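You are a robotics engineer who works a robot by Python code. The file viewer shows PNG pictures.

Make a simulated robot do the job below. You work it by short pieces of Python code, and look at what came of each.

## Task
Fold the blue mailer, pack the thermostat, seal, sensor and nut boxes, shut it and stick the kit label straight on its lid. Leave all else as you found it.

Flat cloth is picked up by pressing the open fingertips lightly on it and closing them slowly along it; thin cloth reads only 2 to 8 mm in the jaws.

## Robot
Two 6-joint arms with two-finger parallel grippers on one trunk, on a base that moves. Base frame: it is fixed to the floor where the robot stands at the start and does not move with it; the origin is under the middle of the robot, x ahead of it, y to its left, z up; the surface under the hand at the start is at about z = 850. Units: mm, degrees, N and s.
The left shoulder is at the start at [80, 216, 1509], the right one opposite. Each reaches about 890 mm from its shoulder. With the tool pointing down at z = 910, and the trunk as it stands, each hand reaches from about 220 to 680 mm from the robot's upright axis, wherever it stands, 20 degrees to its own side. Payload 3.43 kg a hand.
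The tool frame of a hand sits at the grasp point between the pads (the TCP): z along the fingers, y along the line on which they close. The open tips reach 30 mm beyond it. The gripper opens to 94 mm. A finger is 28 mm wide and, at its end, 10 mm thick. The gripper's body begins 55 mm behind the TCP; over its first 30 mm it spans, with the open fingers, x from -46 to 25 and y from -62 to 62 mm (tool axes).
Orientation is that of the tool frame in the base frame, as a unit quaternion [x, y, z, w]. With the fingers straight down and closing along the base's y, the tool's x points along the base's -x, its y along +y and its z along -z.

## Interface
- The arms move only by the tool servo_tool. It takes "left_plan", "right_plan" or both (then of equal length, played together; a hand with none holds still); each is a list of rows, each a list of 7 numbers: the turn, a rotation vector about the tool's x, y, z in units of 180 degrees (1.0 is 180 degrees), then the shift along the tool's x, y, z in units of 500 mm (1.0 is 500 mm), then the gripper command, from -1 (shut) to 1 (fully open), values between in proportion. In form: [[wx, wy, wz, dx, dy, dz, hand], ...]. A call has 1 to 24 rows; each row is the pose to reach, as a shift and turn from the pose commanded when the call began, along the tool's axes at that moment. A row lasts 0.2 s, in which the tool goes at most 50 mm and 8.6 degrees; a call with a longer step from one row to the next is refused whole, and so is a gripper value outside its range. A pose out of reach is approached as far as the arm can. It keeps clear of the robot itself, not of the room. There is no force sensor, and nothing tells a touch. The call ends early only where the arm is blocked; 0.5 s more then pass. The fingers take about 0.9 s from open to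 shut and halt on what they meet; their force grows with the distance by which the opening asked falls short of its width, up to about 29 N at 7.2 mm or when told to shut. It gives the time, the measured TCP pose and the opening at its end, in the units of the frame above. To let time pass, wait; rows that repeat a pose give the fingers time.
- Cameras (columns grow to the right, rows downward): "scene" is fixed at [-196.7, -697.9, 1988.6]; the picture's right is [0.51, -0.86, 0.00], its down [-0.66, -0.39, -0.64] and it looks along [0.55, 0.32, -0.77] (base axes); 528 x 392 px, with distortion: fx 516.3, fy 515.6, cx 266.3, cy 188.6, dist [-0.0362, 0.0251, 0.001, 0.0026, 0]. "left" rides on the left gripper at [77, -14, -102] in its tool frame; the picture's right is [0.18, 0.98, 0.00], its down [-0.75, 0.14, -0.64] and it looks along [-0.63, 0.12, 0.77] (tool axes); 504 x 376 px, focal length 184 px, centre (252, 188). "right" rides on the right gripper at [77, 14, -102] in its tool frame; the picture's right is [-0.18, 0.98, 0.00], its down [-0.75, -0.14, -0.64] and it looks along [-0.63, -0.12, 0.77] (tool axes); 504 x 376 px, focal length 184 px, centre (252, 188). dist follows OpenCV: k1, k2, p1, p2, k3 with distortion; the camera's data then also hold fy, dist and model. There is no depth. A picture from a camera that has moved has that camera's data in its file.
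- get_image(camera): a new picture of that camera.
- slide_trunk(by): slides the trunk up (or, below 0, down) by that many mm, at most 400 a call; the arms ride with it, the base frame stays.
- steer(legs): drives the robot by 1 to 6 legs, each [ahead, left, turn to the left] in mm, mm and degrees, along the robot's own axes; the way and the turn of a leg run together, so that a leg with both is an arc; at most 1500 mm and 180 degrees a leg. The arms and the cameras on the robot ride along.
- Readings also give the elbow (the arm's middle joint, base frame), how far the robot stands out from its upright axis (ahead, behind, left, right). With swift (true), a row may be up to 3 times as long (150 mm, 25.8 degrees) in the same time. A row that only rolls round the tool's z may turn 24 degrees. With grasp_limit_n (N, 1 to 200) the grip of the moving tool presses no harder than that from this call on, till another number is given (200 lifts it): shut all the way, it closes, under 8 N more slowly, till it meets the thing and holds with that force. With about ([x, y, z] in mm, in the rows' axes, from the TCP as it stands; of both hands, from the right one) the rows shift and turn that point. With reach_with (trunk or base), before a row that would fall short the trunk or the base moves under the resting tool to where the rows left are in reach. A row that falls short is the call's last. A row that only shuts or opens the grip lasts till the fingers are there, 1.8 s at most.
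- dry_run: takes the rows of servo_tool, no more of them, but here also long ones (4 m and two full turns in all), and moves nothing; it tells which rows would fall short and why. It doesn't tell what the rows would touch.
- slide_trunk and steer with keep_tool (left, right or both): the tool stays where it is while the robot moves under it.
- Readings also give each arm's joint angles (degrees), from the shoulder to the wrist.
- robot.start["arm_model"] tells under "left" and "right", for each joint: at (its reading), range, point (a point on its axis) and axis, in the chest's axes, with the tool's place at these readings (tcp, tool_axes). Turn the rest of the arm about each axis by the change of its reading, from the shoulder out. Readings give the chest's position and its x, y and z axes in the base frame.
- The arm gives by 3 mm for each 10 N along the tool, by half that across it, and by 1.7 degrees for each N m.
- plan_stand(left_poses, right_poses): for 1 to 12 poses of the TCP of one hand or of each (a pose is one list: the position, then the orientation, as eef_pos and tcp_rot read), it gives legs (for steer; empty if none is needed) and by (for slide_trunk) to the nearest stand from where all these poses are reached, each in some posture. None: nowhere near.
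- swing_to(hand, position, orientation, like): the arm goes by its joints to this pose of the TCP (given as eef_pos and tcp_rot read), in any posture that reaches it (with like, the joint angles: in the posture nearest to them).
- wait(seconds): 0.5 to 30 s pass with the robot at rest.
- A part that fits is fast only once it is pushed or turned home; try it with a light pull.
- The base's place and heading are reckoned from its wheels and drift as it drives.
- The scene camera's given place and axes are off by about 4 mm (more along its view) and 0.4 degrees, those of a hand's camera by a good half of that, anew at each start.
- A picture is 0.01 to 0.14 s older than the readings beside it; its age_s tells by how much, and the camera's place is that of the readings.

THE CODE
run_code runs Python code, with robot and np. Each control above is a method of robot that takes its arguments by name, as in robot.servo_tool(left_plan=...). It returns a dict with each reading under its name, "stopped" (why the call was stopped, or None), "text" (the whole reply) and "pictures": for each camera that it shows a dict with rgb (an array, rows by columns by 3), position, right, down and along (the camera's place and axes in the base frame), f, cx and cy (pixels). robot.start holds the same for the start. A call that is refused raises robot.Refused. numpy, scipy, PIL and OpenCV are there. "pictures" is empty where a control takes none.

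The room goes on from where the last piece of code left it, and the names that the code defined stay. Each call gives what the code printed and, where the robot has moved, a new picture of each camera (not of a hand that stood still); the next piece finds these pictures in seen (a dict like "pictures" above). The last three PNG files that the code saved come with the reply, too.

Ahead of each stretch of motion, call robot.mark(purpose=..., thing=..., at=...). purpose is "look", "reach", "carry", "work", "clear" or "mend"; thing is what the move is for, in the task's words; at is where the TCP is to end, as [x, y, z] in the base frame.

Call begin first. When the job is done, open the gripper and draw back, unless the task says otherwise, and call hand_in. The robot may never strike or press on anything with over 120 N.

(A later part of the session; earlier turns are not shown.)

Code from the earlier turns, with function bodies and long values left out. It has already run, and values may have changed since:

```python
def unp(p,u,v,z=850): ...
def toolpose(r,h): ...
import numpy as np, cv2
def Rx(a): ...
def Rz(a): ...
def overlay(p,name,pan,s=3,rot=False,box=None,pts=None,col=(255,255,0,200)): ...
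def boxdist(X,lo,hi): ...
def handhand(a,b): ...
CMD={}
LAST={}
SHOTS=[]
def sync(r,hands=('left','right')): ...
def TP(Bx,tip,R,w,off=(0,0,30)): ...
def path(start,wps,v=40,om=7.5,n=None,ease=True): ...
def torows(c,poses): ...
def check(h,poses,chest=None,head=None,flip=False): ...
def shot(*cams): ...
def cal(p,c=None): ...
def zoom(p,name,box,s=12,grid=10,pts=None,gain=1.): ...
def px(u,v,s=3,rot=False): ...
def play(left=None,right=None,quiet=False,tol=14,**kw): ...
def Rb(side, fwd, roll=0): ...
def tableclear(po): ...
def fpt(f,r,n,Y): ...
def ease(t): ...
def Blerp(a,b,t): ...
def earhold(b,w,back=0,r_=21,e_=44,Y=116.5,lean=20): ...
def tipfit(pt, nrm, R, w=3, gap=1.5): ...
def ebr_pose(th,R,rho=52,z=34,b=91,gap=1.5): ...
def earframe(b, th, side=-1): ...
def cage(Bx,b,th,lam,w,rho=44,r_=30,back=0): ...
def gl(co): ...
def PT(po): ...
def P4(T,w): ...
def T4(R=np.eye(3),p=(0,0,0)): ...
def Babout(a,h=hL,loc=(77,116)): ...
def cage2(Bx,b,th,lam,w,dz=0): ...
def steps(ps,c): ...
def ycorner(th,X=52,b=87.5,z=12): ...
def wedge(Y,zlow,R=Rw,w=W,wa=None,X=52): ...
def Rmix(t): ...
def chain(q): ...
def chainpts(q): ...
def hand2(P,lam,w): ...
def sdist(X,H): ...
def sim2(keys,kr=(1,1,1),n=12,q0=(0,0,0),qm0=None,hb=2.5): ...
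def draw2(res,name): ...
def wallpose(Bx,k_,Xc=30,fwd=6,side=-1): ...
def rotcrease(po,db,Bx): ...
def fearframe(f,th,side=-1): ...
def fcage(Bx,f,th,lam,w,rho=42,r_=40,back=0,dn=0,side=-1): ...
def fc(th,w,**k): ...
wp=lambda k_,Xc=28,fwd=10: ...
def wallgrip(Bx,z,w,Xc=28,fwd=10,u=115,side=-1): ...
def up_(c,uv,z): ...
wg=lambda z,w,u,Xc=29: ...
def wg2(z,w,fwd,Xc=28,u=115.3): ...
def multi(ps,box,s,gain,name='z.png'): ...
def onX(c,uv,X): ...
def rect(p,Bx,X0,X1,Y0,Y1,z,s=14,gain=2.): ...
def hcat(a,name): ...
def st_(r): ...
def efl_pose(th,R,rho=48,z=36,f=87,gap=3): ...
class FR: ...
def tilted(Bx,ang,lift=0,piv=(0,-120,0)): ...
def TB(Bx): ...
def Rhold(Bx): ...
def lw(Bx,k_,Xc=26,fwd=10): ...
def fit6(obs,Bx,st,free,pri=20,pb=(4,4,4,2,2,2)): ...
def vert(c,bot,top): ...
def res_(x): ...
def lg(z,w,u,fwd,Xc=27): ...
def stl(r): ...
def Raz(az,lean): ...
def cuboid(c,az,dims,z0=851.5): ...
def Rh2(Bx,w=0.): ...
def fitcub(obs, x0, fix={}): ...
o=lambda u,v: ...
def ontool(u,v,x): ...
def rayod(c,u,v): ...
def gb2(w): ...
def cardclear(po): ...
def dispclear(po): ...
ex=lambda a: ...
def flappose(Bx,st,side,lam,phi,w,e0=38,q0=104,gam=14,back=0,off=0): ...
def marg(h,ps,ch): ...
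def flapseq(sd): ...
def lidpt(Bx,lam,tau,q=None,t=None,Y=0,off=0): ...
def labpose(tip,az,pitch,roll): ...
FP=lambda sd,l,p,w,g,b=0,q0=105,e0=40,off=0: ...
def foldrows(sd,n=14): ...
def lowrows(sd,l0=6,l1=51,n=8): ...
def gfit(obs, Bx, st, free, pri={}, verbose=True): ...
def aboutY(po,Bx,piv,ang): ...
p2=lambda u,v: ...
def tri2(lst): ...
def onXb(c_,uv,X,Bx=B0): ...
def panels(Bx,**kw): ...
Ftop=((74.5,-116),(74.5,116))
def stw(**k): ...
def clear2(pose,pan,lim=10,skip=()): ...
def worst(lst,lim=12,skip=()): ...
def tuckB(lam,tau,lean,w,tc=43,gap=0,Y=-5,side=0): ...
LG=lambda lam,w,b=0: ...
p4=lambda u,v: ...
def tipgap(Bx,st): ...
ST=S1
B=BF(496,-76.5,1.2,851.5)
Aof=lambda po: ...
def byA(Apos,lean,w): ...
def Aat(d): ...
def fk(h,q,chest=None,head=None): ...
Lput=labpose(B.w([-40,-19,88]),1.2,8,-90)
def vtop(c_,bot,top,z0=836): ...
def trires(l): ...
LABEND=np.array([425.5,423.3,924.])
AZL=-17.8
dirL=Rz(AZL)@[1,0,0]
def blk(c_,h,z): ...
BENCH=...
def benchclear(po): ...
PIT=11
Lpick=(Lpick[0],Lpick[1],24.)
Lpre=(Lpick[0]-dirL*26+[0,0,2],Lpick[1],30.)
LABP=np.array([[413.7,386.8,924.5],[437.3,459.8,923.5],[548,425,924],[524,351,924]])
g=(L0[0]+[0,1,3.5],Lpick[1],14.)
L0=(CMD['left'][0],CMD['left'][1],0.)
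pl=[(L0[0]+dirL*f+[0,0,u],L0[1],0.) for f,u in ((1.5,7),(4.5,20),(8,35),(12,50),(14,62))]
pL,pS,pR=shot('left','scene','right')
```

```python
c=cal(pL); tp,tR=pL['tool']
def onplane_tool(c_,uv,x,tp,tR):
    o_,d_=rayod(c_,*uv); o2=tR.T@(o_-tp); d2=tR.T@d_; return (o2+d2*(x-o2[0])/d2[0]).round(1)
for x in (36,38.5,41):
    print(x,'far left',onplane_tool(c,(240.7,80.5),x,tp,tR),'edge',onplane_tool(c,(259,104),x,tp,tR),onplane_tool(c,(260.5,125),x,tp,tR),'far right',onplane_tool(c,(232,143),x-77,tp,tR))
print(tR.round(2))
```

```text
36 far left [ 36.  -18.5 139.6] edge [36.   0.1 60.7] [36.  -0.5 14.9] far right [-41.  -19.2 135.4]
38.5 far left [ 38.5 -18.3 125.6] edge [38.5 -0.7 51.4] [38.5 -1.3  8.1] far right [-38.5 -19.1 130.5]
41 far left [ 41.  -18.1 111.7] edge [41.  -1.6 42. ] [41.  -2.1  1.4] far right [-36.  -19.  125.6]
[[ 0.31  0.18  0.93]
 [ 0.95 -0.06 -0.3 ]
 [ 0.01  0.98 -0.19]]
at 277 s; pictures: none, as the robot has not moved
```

```python
sync(LAST); L0=(CMD['left'][0],CMD['left'][1],0.); CMD['left']=L0; CMD['right']=(CMD['right'][0],CMD['right'][1],24.)
cR=cal(SHOTS[187])
obs=[(cR,'f',Ftop,px(1192,10)),(cR,'f',Ftop,px(1062,590)),(cR,'sr',(75,77,-1.5),px(524,20)),(cR,'lid',((0,-100,-1.5),(0,100,-1.5)),px(548,90)),(cR,'lid',((0,-100,-1.5),(0,100,-1.5)),px(655,420)),
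     (cR,'lid',((153.5,-100,-1),(153.5,100,-1)),px(1150,10)),(cR,'lid',((153.5,-100,-1),(153.5,100,-1)),px(1041,590))]
B2,S2=gfit(obs,B,ST,['x','y','a','f'])
B=B2
Lh=labpose(B.w([-36,-19,75+50]),np.degrees(np.arctan2(B.R[1,0],B.R[0,0])),6,-90); Lh=(Lh[0],Lh[1],0.)
wps=[labpose([456,330,985],-15,5,-90),labpose([458,170,982],-9,0,-90),labpose([459,30,980],-3,3,-90),Lh]
wps=[(p,R_,0.) for p,R_,w in wps]
pl=path(L0,wps,v=34,om=6)
Q=check('left',pl,flip=True); print(Q.round())
Rh=TP(B,[36,-19,75+64],Rb(0,4,0),36)
pr=path(CMD['right'],[Rh],n=len(pl)-3); pr=[(p,R_,36.) for p,R_,w in pr]; pr+=[pr[-1]]*3
check('right',pr); print(min(handhand(a,b) for a,b in zip(pl,pr)),min(benchclear(p) for p in pl))
print(robot.dry_run(left_plan=torows(CMD['left'],pl),right_plan=torows(CMD['right'],pr))['text'][:600])
```

```text
{'x': 498.7, 'y': -78.0, 'a': 0.7, 'f': 84.4} res [-0.3  0.4 -0.8  0.3 -0.2  0.1  1.2  0.1]
left 17 rows; d max 589 min margin 4.9 q min [ -51.  -17.   74.  -97.   16. -167.] max [52.  4. 90. 87. 68. -6.] step 37.0
[[  52.    4.   77.  -97.   68.   -6.]
 [  48.   -0.   80.  -93.   64.   -8.]
 [  44.   -4.   82.  -89.   59.  -11.]
 [  39.   -8.   85.  -85.   54.  -13.]
 [  33.  -11.   87.  -81.   47.  -17.]
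 [  26.  -14.   88.  -74.   40.  -22.]
 [  18.  -15.   89.  -64.   33.  -30.]
 [   9.  -17.   89.  -48.   26.  -45.]
 [  -0.  -17.   90.  -25.   19.  -66.]
 [ -10.  -17.   90.   11.   16. -101.]
 [ -19.  -16.   89.   44.   20. -132.]
 [ -28.  -14.   88.   63.   26. -149.]
 [ -35.  -11.   86.   73.   33. -158.]
 [ -40.   -8.   84.   79.   39. -163.]
 [ -45.   -4.   80.   83.   44. -165.]
 [ -50.    0.   76.   86.   49. -167.]
 [ -51.    2.   74.   87.   51. -167.]]
right 17 rows; d max 588 min margin 14.2 q min [ -18.   26.   74.   -3. -101.  -69.] max [ -17.   31.   80.   -1. -100.   17.] step 7.0
(57.2, 'f+/f+') (53.6, 'ball')
every row is in reach
at 277 s; pictures: scene
```

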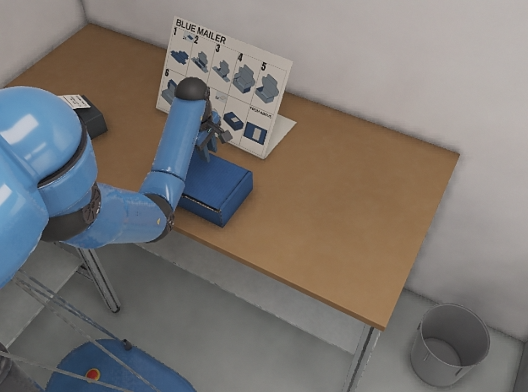

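```python
wps=[labpose([456,330,985],-15,2,-90),labpose([458,170,980],-9,-5,-90),labpose([460,30,978],-3,1,-90),Lh]
wps=[(p,R_,0.) for p,R_,w in wps]
pl=path(L0,wps,v=34,om=6); Q=check('left',pl,flip=True)
pr=path(CMD['right'],[Rh],n=len(pl)-3); pr=[(p,R_,36.) for p,R_,w in pr]; pr+=[pr[-1]]*3
r=play(left=pl,right=pr)
pL,pR,pS=shot('left','right','scene')
pan=panels(B,**ST)
overlay(cal(pR),'a.png',{k:pan[k] for k in ('lid','f','tl','tr')},s=3); overlay(cal(pL),'b.png',{k:pan[k] for k in ('lid','f','tl','tr')},s=4,box=(60,0,380,260)); zoom(pS,'c.png',(120,120,280,240),s=6,gain=1.3)
```

```text
left 17 rows; d max 589 min margin 4.9 q min [ -51.  -16.   74.  -96.   23. -167.] max [52.  4. 86. 87. 69. -7.] step 27.0
left tcp [435.5 -95.8 979.4] err [ 2.4  2.1 -0.2] rot err [-0.  0. -0.] w 0.4 q [ -51.    2.   74.   86.   51. -167.]
right tcp [ 532.2  -95.7 1021.5] err [-0.7  0.9  1.1] rot err [-0.1 -0.2  0. ] w 36.1 q [ -18.   31.   74.   -2. -101.   17.]
t 281.2 chest [-71.4, -45.0, 1472.8] stopped None
at 281 s; pictures: scene, right, left, a.png, b.png, c.png
```

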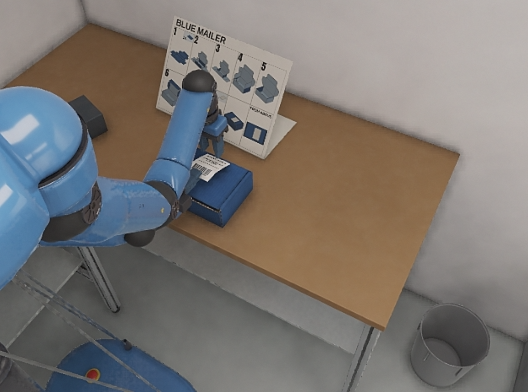

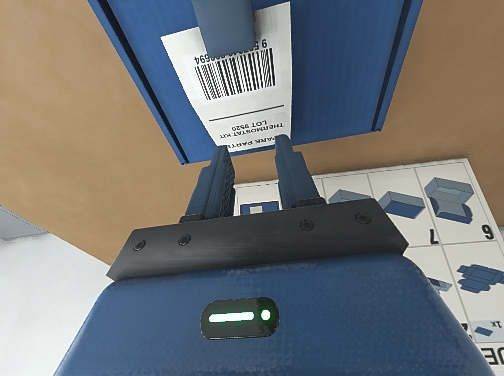

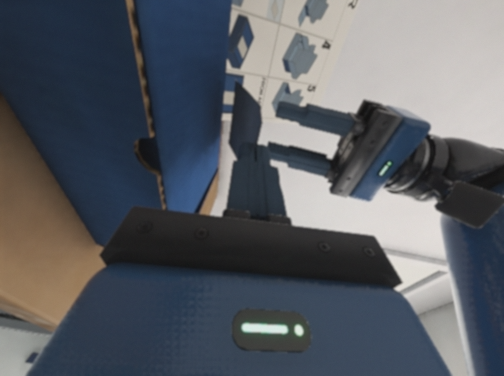

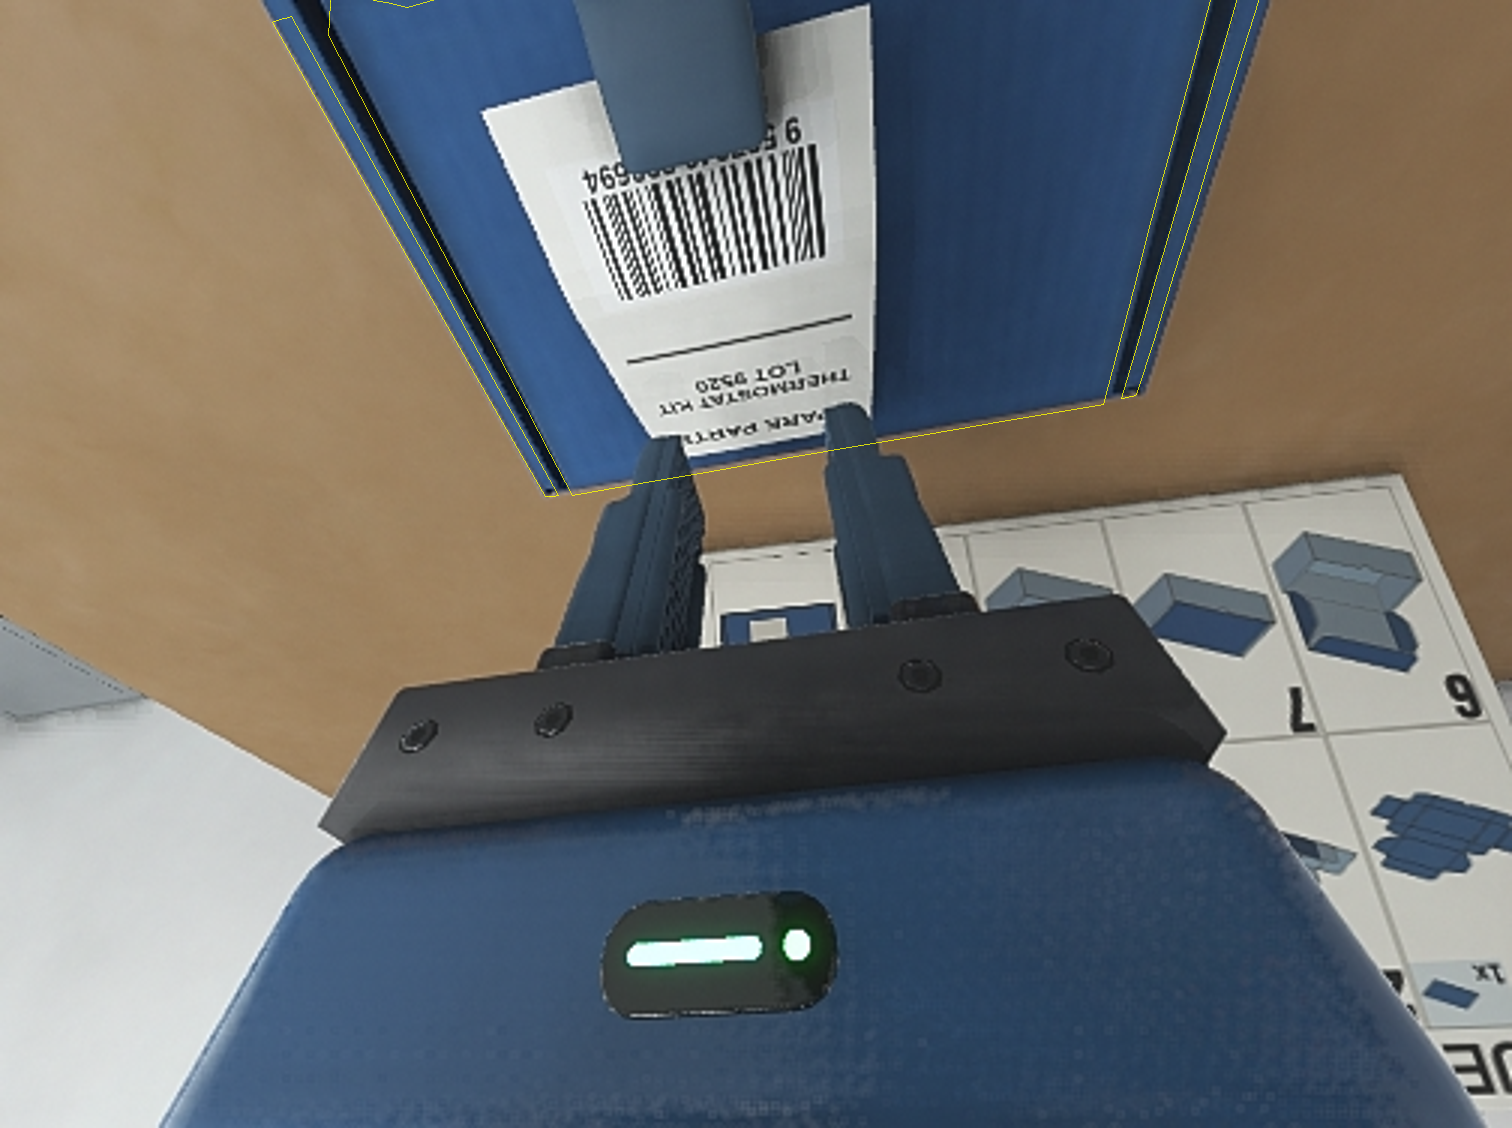

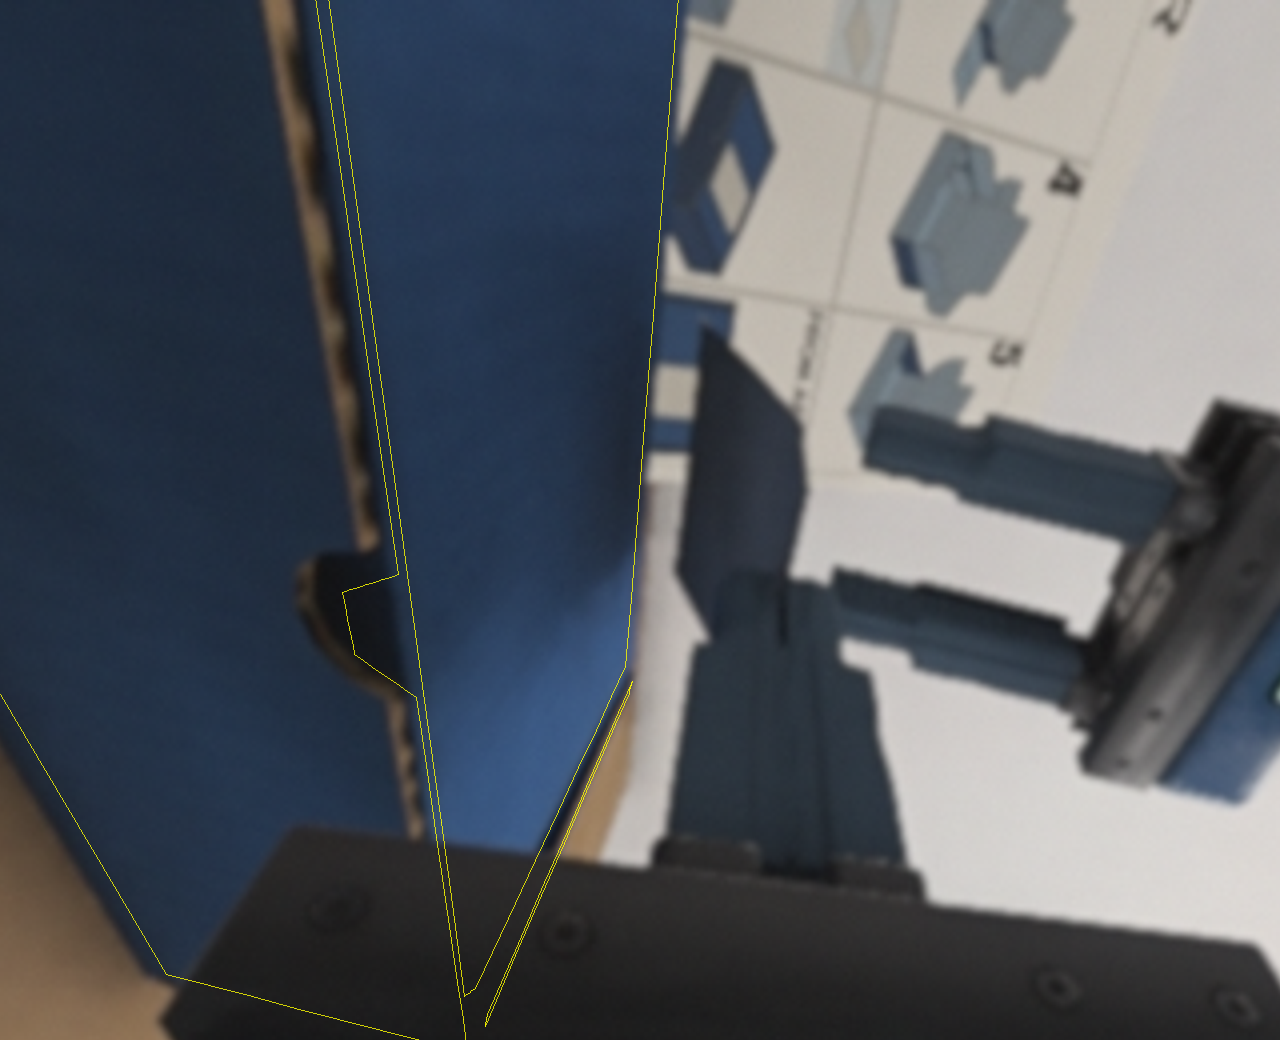

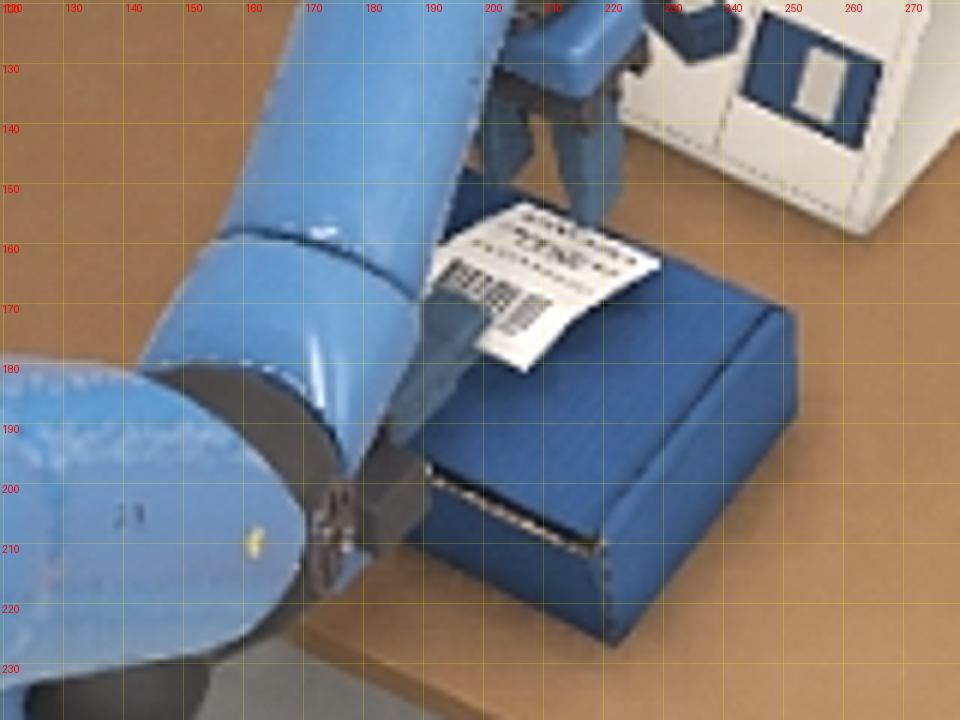

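```python
cR,cL=cal(pR),cal(pL)
lp,lR=toolpose(LAST,'left'); zn=(lp+lR[:,2]*14)[2]
def ang(a,b): d=b-a; return round(float(np.degrees(np.arctan2(d[1],d[0]))),2)
n1,n2=[unp(cR,*px(*q),zn) for q in [(482,112),(870,4)]]
print('near',B.b(n1).round(1),B.b(n2).round(1),np.linalg.norm(n2-n1).round(1),ang(n1,n2)-90)
l1,l2=[unp(cR,*px(*q),962) for q in [(627,362),(851,316)]]; print('line',B.b(l1).round(1),B.b(l2).round(1),ang(l1,l2)-90)
f1,f2=[unp(cR,*px(*q),947) for q in [(692,457),(826,436)]]; print('far',B.b(f1).round(1),B.b(f2).round(1))
print('far edge sides',[B.b(unp(cR,*px(*q),950)).round(1) for q in [(653,438),(871,410)]])
zl=851.5+75.5
b1,b2=[unp(cR,*px(*q),zl) for q in [(570,489),(1106,398)]]; print('back',B.b(b1).round(1),B.b(b2).round(1),ang(b1,b2)-90)
r1,r2=[unp(cR,*px(*q),zl+1) for q in [(263,0),(545,493)]]; print('right outer',B.b(r1).round(1),B.b(r2).round(1),ang(r1,r2))
e1,e2=[unp(cR,*px(*q),zl+1) for q in [(1271,0),(1143,392)]]; print('left outer',B.b(e1).round(1),B.b(e2).round(1),ang(e1,e2))
print('L tool az',np.degrees(np.arctan2(lR[1,2],lR[0,2])).round(2),'tips',B.b(lp+lR[:,2]*30).round(1))
print('L far left',onplane_tool(cL,(235.3,81),38,lp,lR),B.b(lp+lR@onplane_tool(cL,(235.3,81),38,lp,lR)).round(1))
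print('L front wall top',[B.b(unp(cL,60+u/4-.5,v/4-.5,851.5+75.5)).round(1) for u,v in [(280,10),(365,520),(412,820)]],[onXb(cL,(60+u/4-.5,v/4-.5),-81.5,B) for u,v in [(280,10),(365,520),(412,820)]])
rp,rR=toolpose(LAST,'right'); print('R tips',B.b(rp+rR[:,2]*30).round(1),'seen by L',onXb(cL,(60+872/4,436/4),22,B))
```

```text
near [-49.  -58.4 126.4] [-49.5  17.2 126.4] 75.6 1.1599999999999966
line [ 10.7 -53.2 110.5] [ 10.4  11.6 110.5] 1.0100000000000051
far [ 54.8 -47.2  95.5] [55.8  1.5 95.5]
far edge sides [array([ 42.8, -57.6,  98.5]), array([47. , 17.2, 98.5])]
back [  72.2 -107.    75.5] [ 73.  107.7  75.5] 0.5300000000000011
right outer [ -77.2 -117.4   76.5] [  71.4 -117.6   76.5] 0.67
left outer [-31.3 121.2  76.5] [ 72.5 120.2  76.5] 0.24
L tool az 0.74 tips [-33.6 -16.9 124.8]
L far left [ 38.  -23.8 116.5] [49.9 21.1 92. ]
L front wall top [array([-87.2,  62.1,  75.5]), array([-87.3,  19.6,  75.5]), array([-88.2, -29.7,  75.5])] [array([-81.5,  62.1,  72.1]), array([-81.5,  16.4,  72. ]), array([-81.5, -37.6,  71.4])]
R tips [ 35.5 -18.2 140.1] seen by L [ 22.   11.4 140.1]
at 281 s; pictures: none, as the robot has not moved
```

```python
sync(LAST); L0=(CMD['left'][0],CMD['left'][1],0.); CMD['left']=L0; CMD['right']=(CMD['right'][0],CMD['right'][1],36.)
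tip0=L0[0]+L0[1][:,2]*30
def Lat(dx,dy,dz,daz=-0.5,dp=0):
    R_=Rz(daz)@L0[1]@Rx(dp); return (tip0+B.R@np.array([dx,dy,dz])-R_[:,2]*30,R_,0.)
pl=[Lat(-2,0.5,-6,-.25),Lat(-3.5,1,-15),Lat(-5.5,1,-23),Lat(-8,1,-29),Lat(-9.3,1,-32)]
Rp=lambda X,z,w=36: TP(B,[X,-20,z],Rb(0,0.5,0),w)
pr=path(CMD['right'],[Rp(40,108)],n=5)
print(clear2(pl[-1],pan,10),min(handhand(a,b) for a,b in zip(pl,pr))); check('left',pl,flip=True); check('right',pr+[Rp(40,72),Rp(-45,72),Rp(-45,92)])
robot.mark(purpose='carry',thing='kit label',at=[float(x) for x in pl[-1][0].round()])
r=play(left=pl,right=pr)
pL,pR,pS=shot('left','right','scene')
overlay(cal(pR),'a.png',{k:pan[k] for k in ('lid','f','tl','tr')},s=3); zoom(pL,'b.png',(140,20,380,240),s=5,gain=1.5); zoom(pS,'c.png',(150,130,270,235),s=8,gain=1.2)
```

```text
{'g-/f': 4.2, 'f-/lid': 8.3, 'g-/lid': 5.6, 'g-/tuck': 6.1} (57.0, 'f+/f+')
left 5 rows; d max 610 min margin 6.4 q min [ -52.    2.   66.   81.   50. -166.] max [ -51.    3.   73.   85.   52. -159.] step 2.0
right 8 rows; d max 634 min margin 12.3 q min [ -19.   19.   57.   -1. -103.   16.] max [-17.  34.  84.  -0. -90.  19.] step 25.0
left tcp [426.9 -95.9 947.6] err [ 0.7 -1.2  0.2] rot err [ 0.  -0.1  0.3] w 0.3 q [ -52.    4.   66.   82.   52. -159.]
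right tcp [540.5 -98.1 987.7] err [ 1.8 -0.6 -1.8] rot err [ 0.1 -0.3 -0.2] w 36.1 q [-17.  34.  63.  -0. -96.  16.]
t 282.7 chest [-71.4, -44.9, 1472.8] stopped None
at 283 s; pictures: scene, right, left, a.png, b.png, c.png
```

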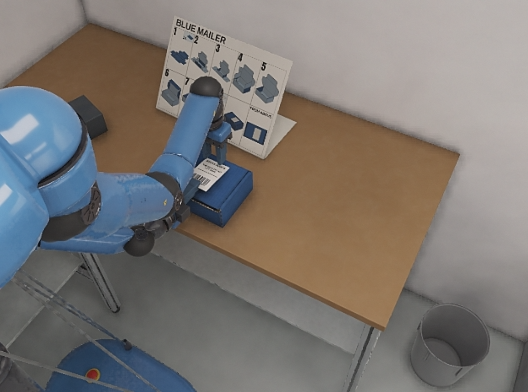

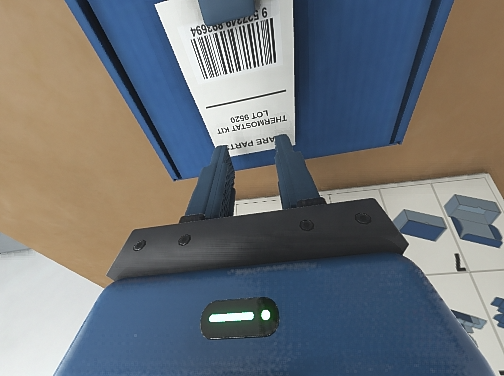

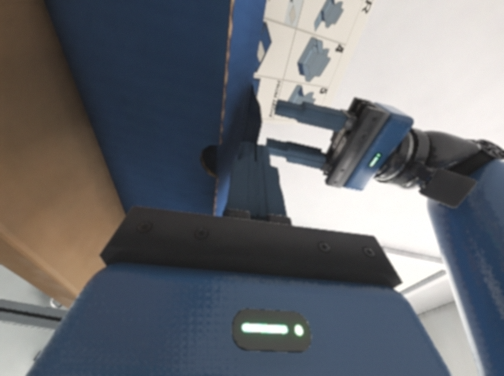

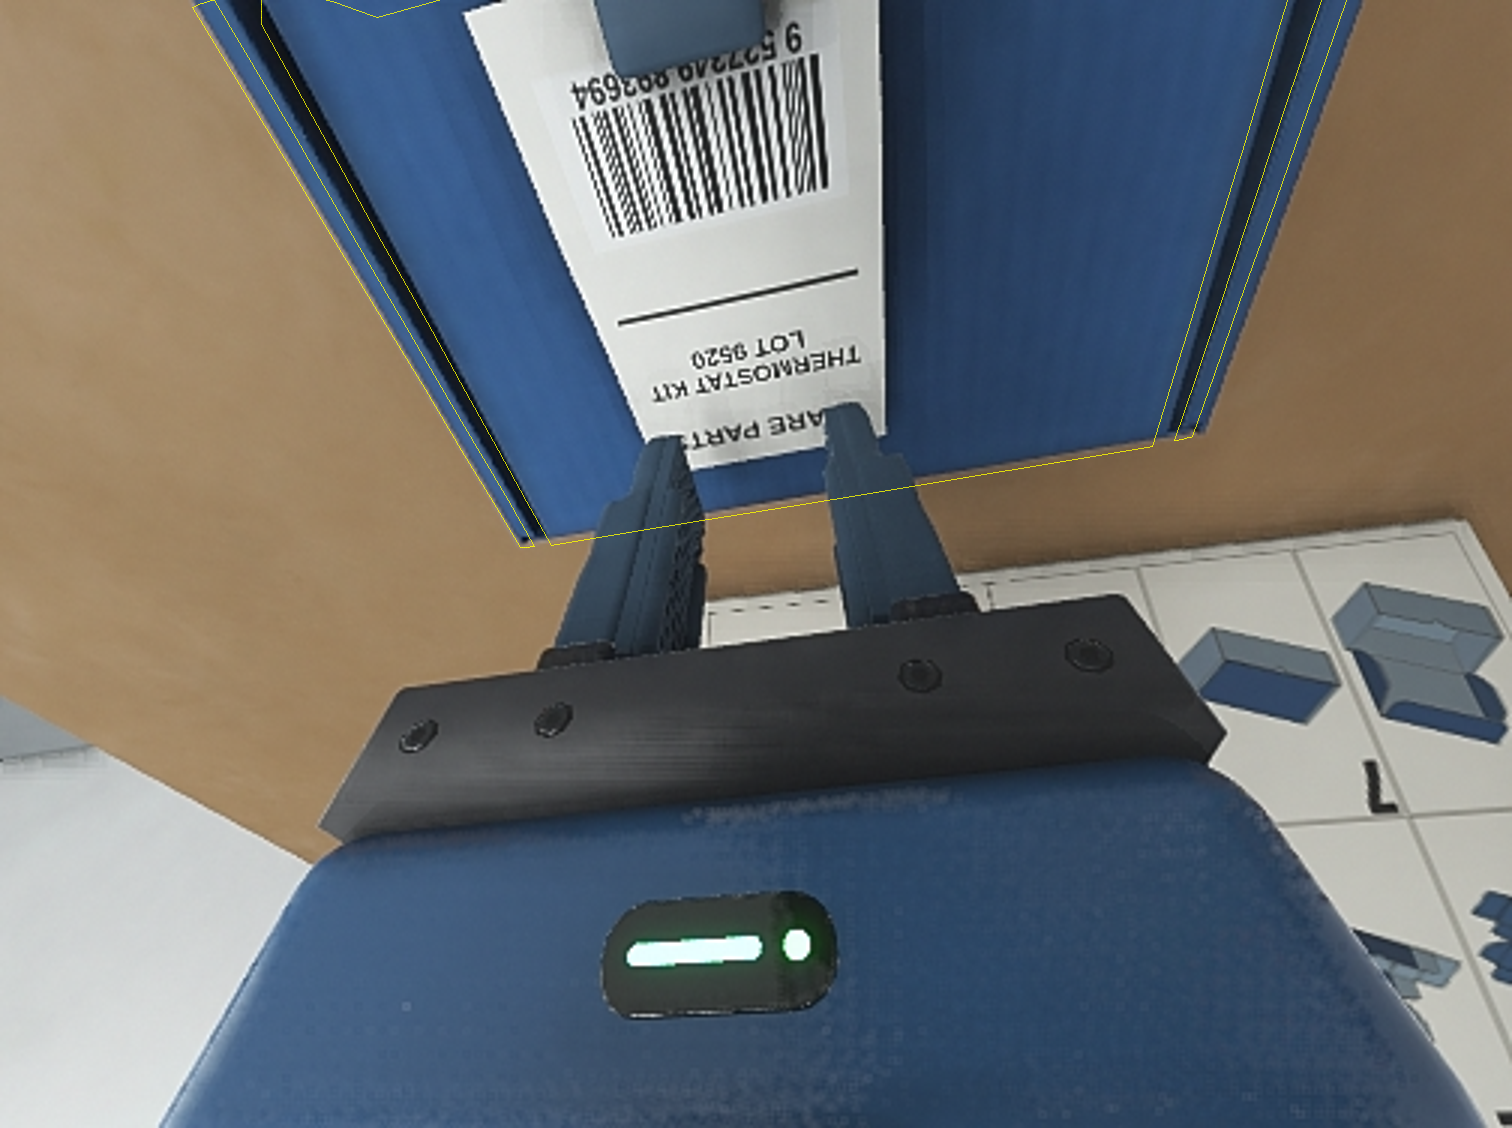

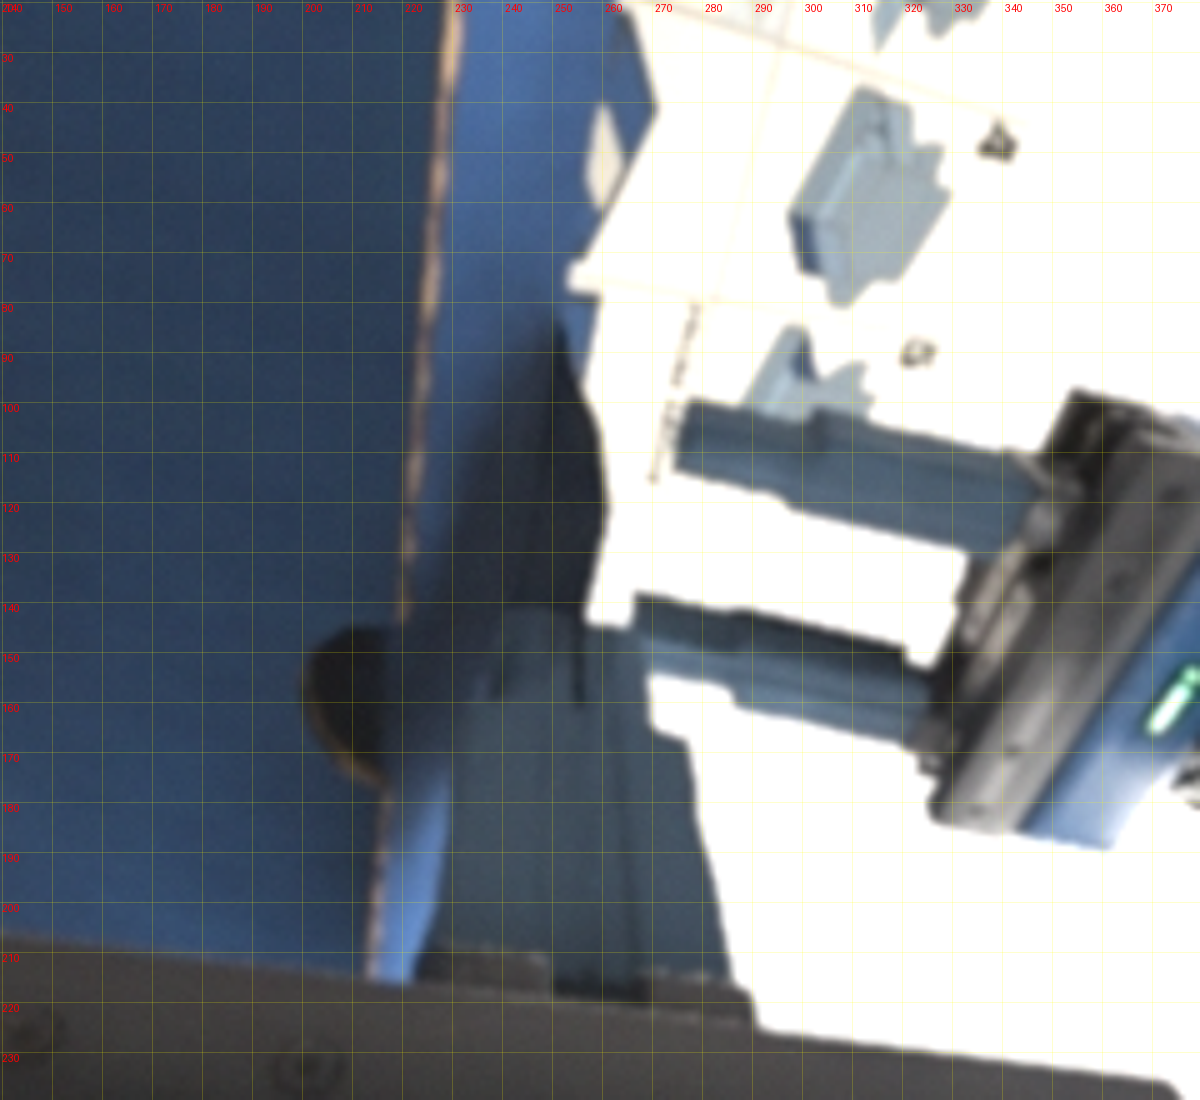

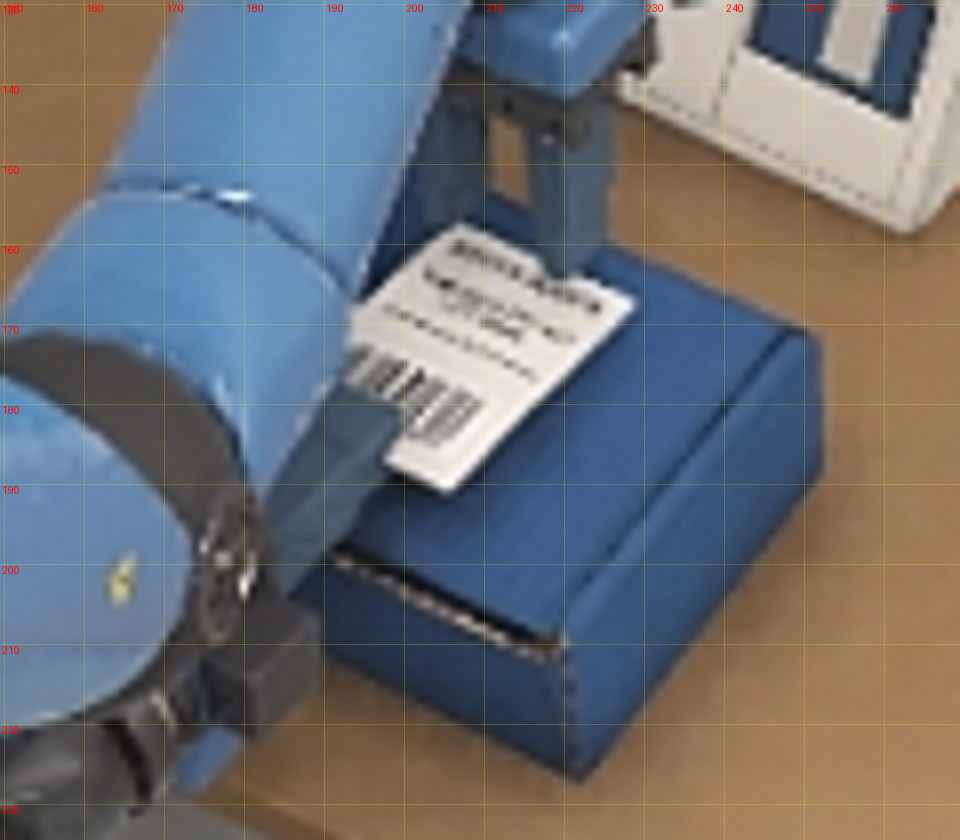

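```python
cR=cal(pR); zl=851.5+75
b1,b2=[unp(cR,*px(*q),zl) for q in [(548,539),(1155,438)]]; print('back',B.b(b1).round(1),B.b(b2).round(1),ang(b1,b2)-90)
f1,f2=[unp(cR,*px(*q),zl) for q in [(695,469),(886,434)]]; print('far',B.b(f1).round(1),B.b(f2).round(1),ang(f1,f2)-90)
l1,l2=[unp(cR,*px(*q),zl+8) for q in [(618,324),(858,271)]]; print('line',B.b(l1).round(1),B.b(l2).round(1),ang(l1,l2)-90)
n1=unp(cR,*px(463,13),851.5+94.5); s1=unp(cR,*px(646,437),zl+1); print('right edge',B.b(n1).round(1),B.b(s1).round(1),ang(n1,s1))
n2=unp(cR,*px(879,5),851.5+93.5); print('left edge',B.b(n2).round(1),B.b(f2).round(1),ang(n2,f2))
```

```text
back [  72.5 -107.4   75. ] [ 72.4 107.2  75. ] 0.7600000000000051
far [ 54.1 -45.2  75. ] [53.6 19.6 75. ] 1.1899999999999977
line [  1.8 -52.1  83. ] [ 1.2 13.1 83. ] 1.230000000000004
right edge [-59.5 -57.6  94.5] [ 38.8 -57.5  76. ] 0.79
left edge [-45.9  18.9  93.5] [53.6 19.6 75. ] 1.15
at 283 s; pictures: none, as the robot has not moved
```

```python
sync(LAST); CMD['left']=(CMD['left'][0],CMD['left'][1],0.); CMD['right']=(CMD['right'][0],CMD['right'][1],36.)
Rp=lambda X,z,w=36: TP(B,[X,-19,z],Rb(0,0.5,0),w)
pr=[Rp(39.5,96),Rp(39,82),Rp(39,75),Rp(39,71.8)]
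robot.mark(purpose='work',thing='kit label',at=[float(x) for x in pr[-1][0].round()])
r=play(right=pr)
rp,rR=toolpose(LAST,'right'); print('R tips',B.b(rp+rR[:,2]*30).round(1))
pL,pR,pS=shot('left','right','scene')
zoom(pR,'a.png',(130,0,380,220),s=5,gain=1.1); zoom(pL,'b.png',(180,40,340,220),s=6,gain=1.5)
```

```text
left tcp [427.2 -95.8 947.4] err [ 0.3  0.1 -0.2] rot err [0. 0. 0.] w 0.4 q [ -52.    4.   66.   82.   52. -159.]
right tcp [535.4 -96.4 958.2] err [-2.3  0.1  4.9] rot err [-0.2  0.2 -0.1] w 36.1 q [-17.  34.  57.  -0. -91.  17.]
t 283.6 chest [-73.9, -45.0, 1472.0] stopped None
R tips [ 36.6 -19.   76.7]
at 284 s; pictures: scene, right, a.png, b.png
```

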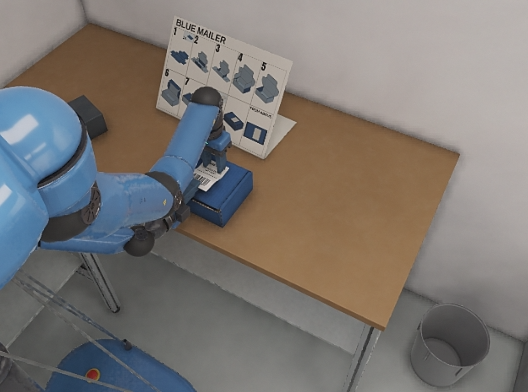

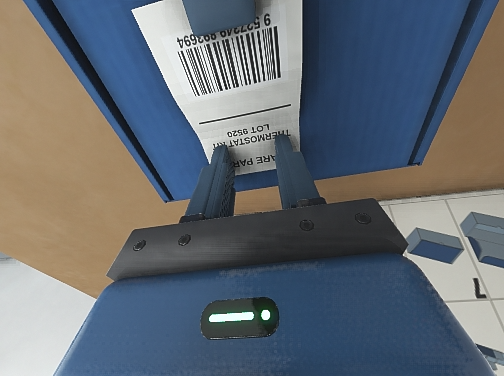

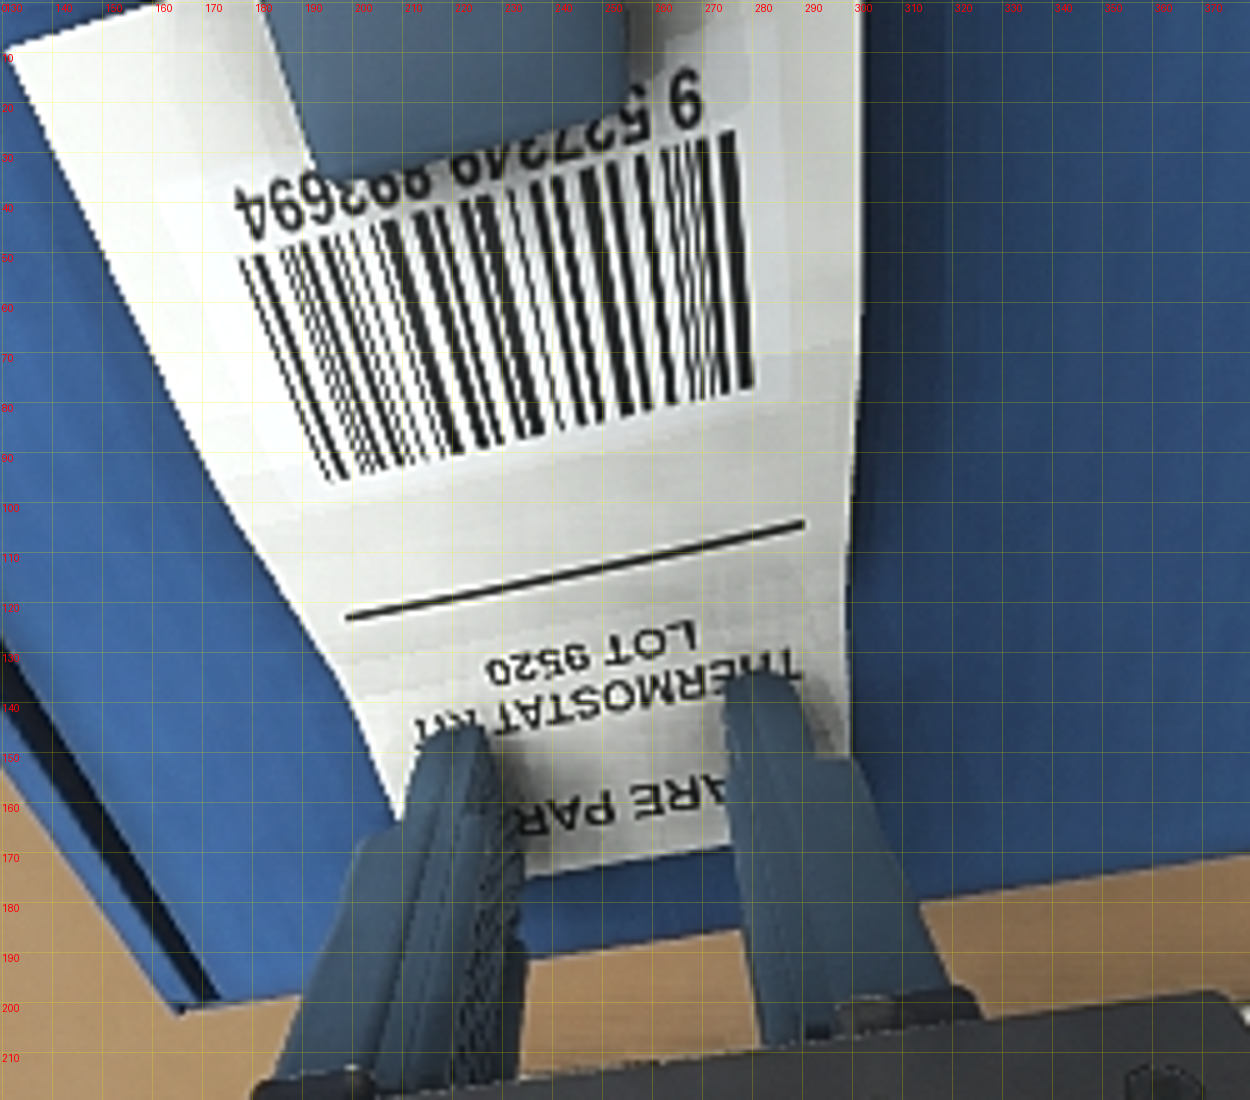

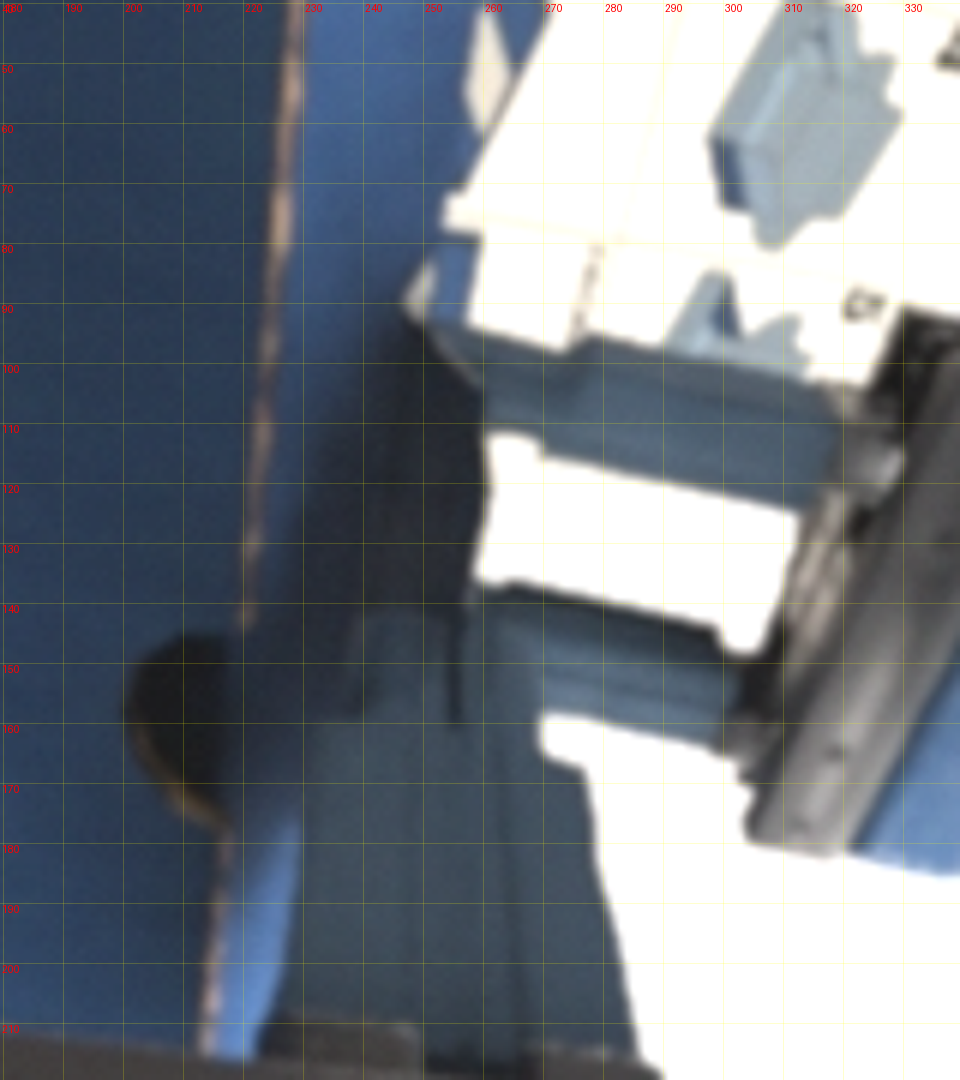

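```python
sync(LAST,['left']); L0=(CMD['left'][0],CMD['left'][1],0.); CMD['left']=L0
Lo=(L0[0]+[0,0,3.5],L0[1],9.)
pl=[(Lo[0]+[-8,0,1.5],Lo[1],14.),(Lo[0]+[-24,0,2.5],Lo[1],14.),(Lo[0]+[-44,8,5],Lo[1],14.),(Lo[0]+[-58,35,9],Lo[1],22.),(Lo[0]+[-64,62,12],Lo[1],34.),(Lo[0]+[-66,76,13],Lo[1],40.)]
print([clear2(p,pan,6) for p in [Lo]+pl[:3]]); check('left',pl,flip=True)
print(handhand(pl[-1],Rp(-46,72)),handhand(pl[-1],Rp(-46,90)))
robot.mark(purpose='clear',thing='kit label',at=[float(x) for x in pl[-1][0].round()])
r=play(left=[Lo,Lo]+pl)
pL,pR,pS=shot('left','right','scene')
zoom(pR,'a.png',(80,0,420,220),s=4,gain=1.1); zoom(pL,'b.png',(140,20,380,240),s=5,gain=1.5)
```

```text
[{'g-/f': 3.3, 'g-/lid': 4.7, 'g-/tuck': 5.2}, {'g-/f': 1.4, 'g-/lid': 4.4, 'g-/tuck': 4.4}, {}, {}]
left 6 rows; d max 605 min margin 8.1 q min [ -57.  -13.   68.   83.   52. -164.] max [ -52.    3.   87.   86.   57. -161.] step 6.0
(36.7, 'f+/body') (45.3, 'body/cam')
left tcp [360.7 -20.4 964.6] err [-0.5 -0.6  0.7] rot err [-0.1  0.3 -0.1] w 40.2 q [ -52.  -14.   87.   85.   52. -164.]
right tcp [535.3 -96.2 958.1] err [-2.4  0.3  4.8] rot err [-0.   0.  -0.1] w 36.1 q [-17.  34.  58.  -0. -91.  17.]
t 286.3 chest [-74.1, -44.8, 1471.8] stopped None
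at 286 s; pictures: scene, left, a.png, b.png
```

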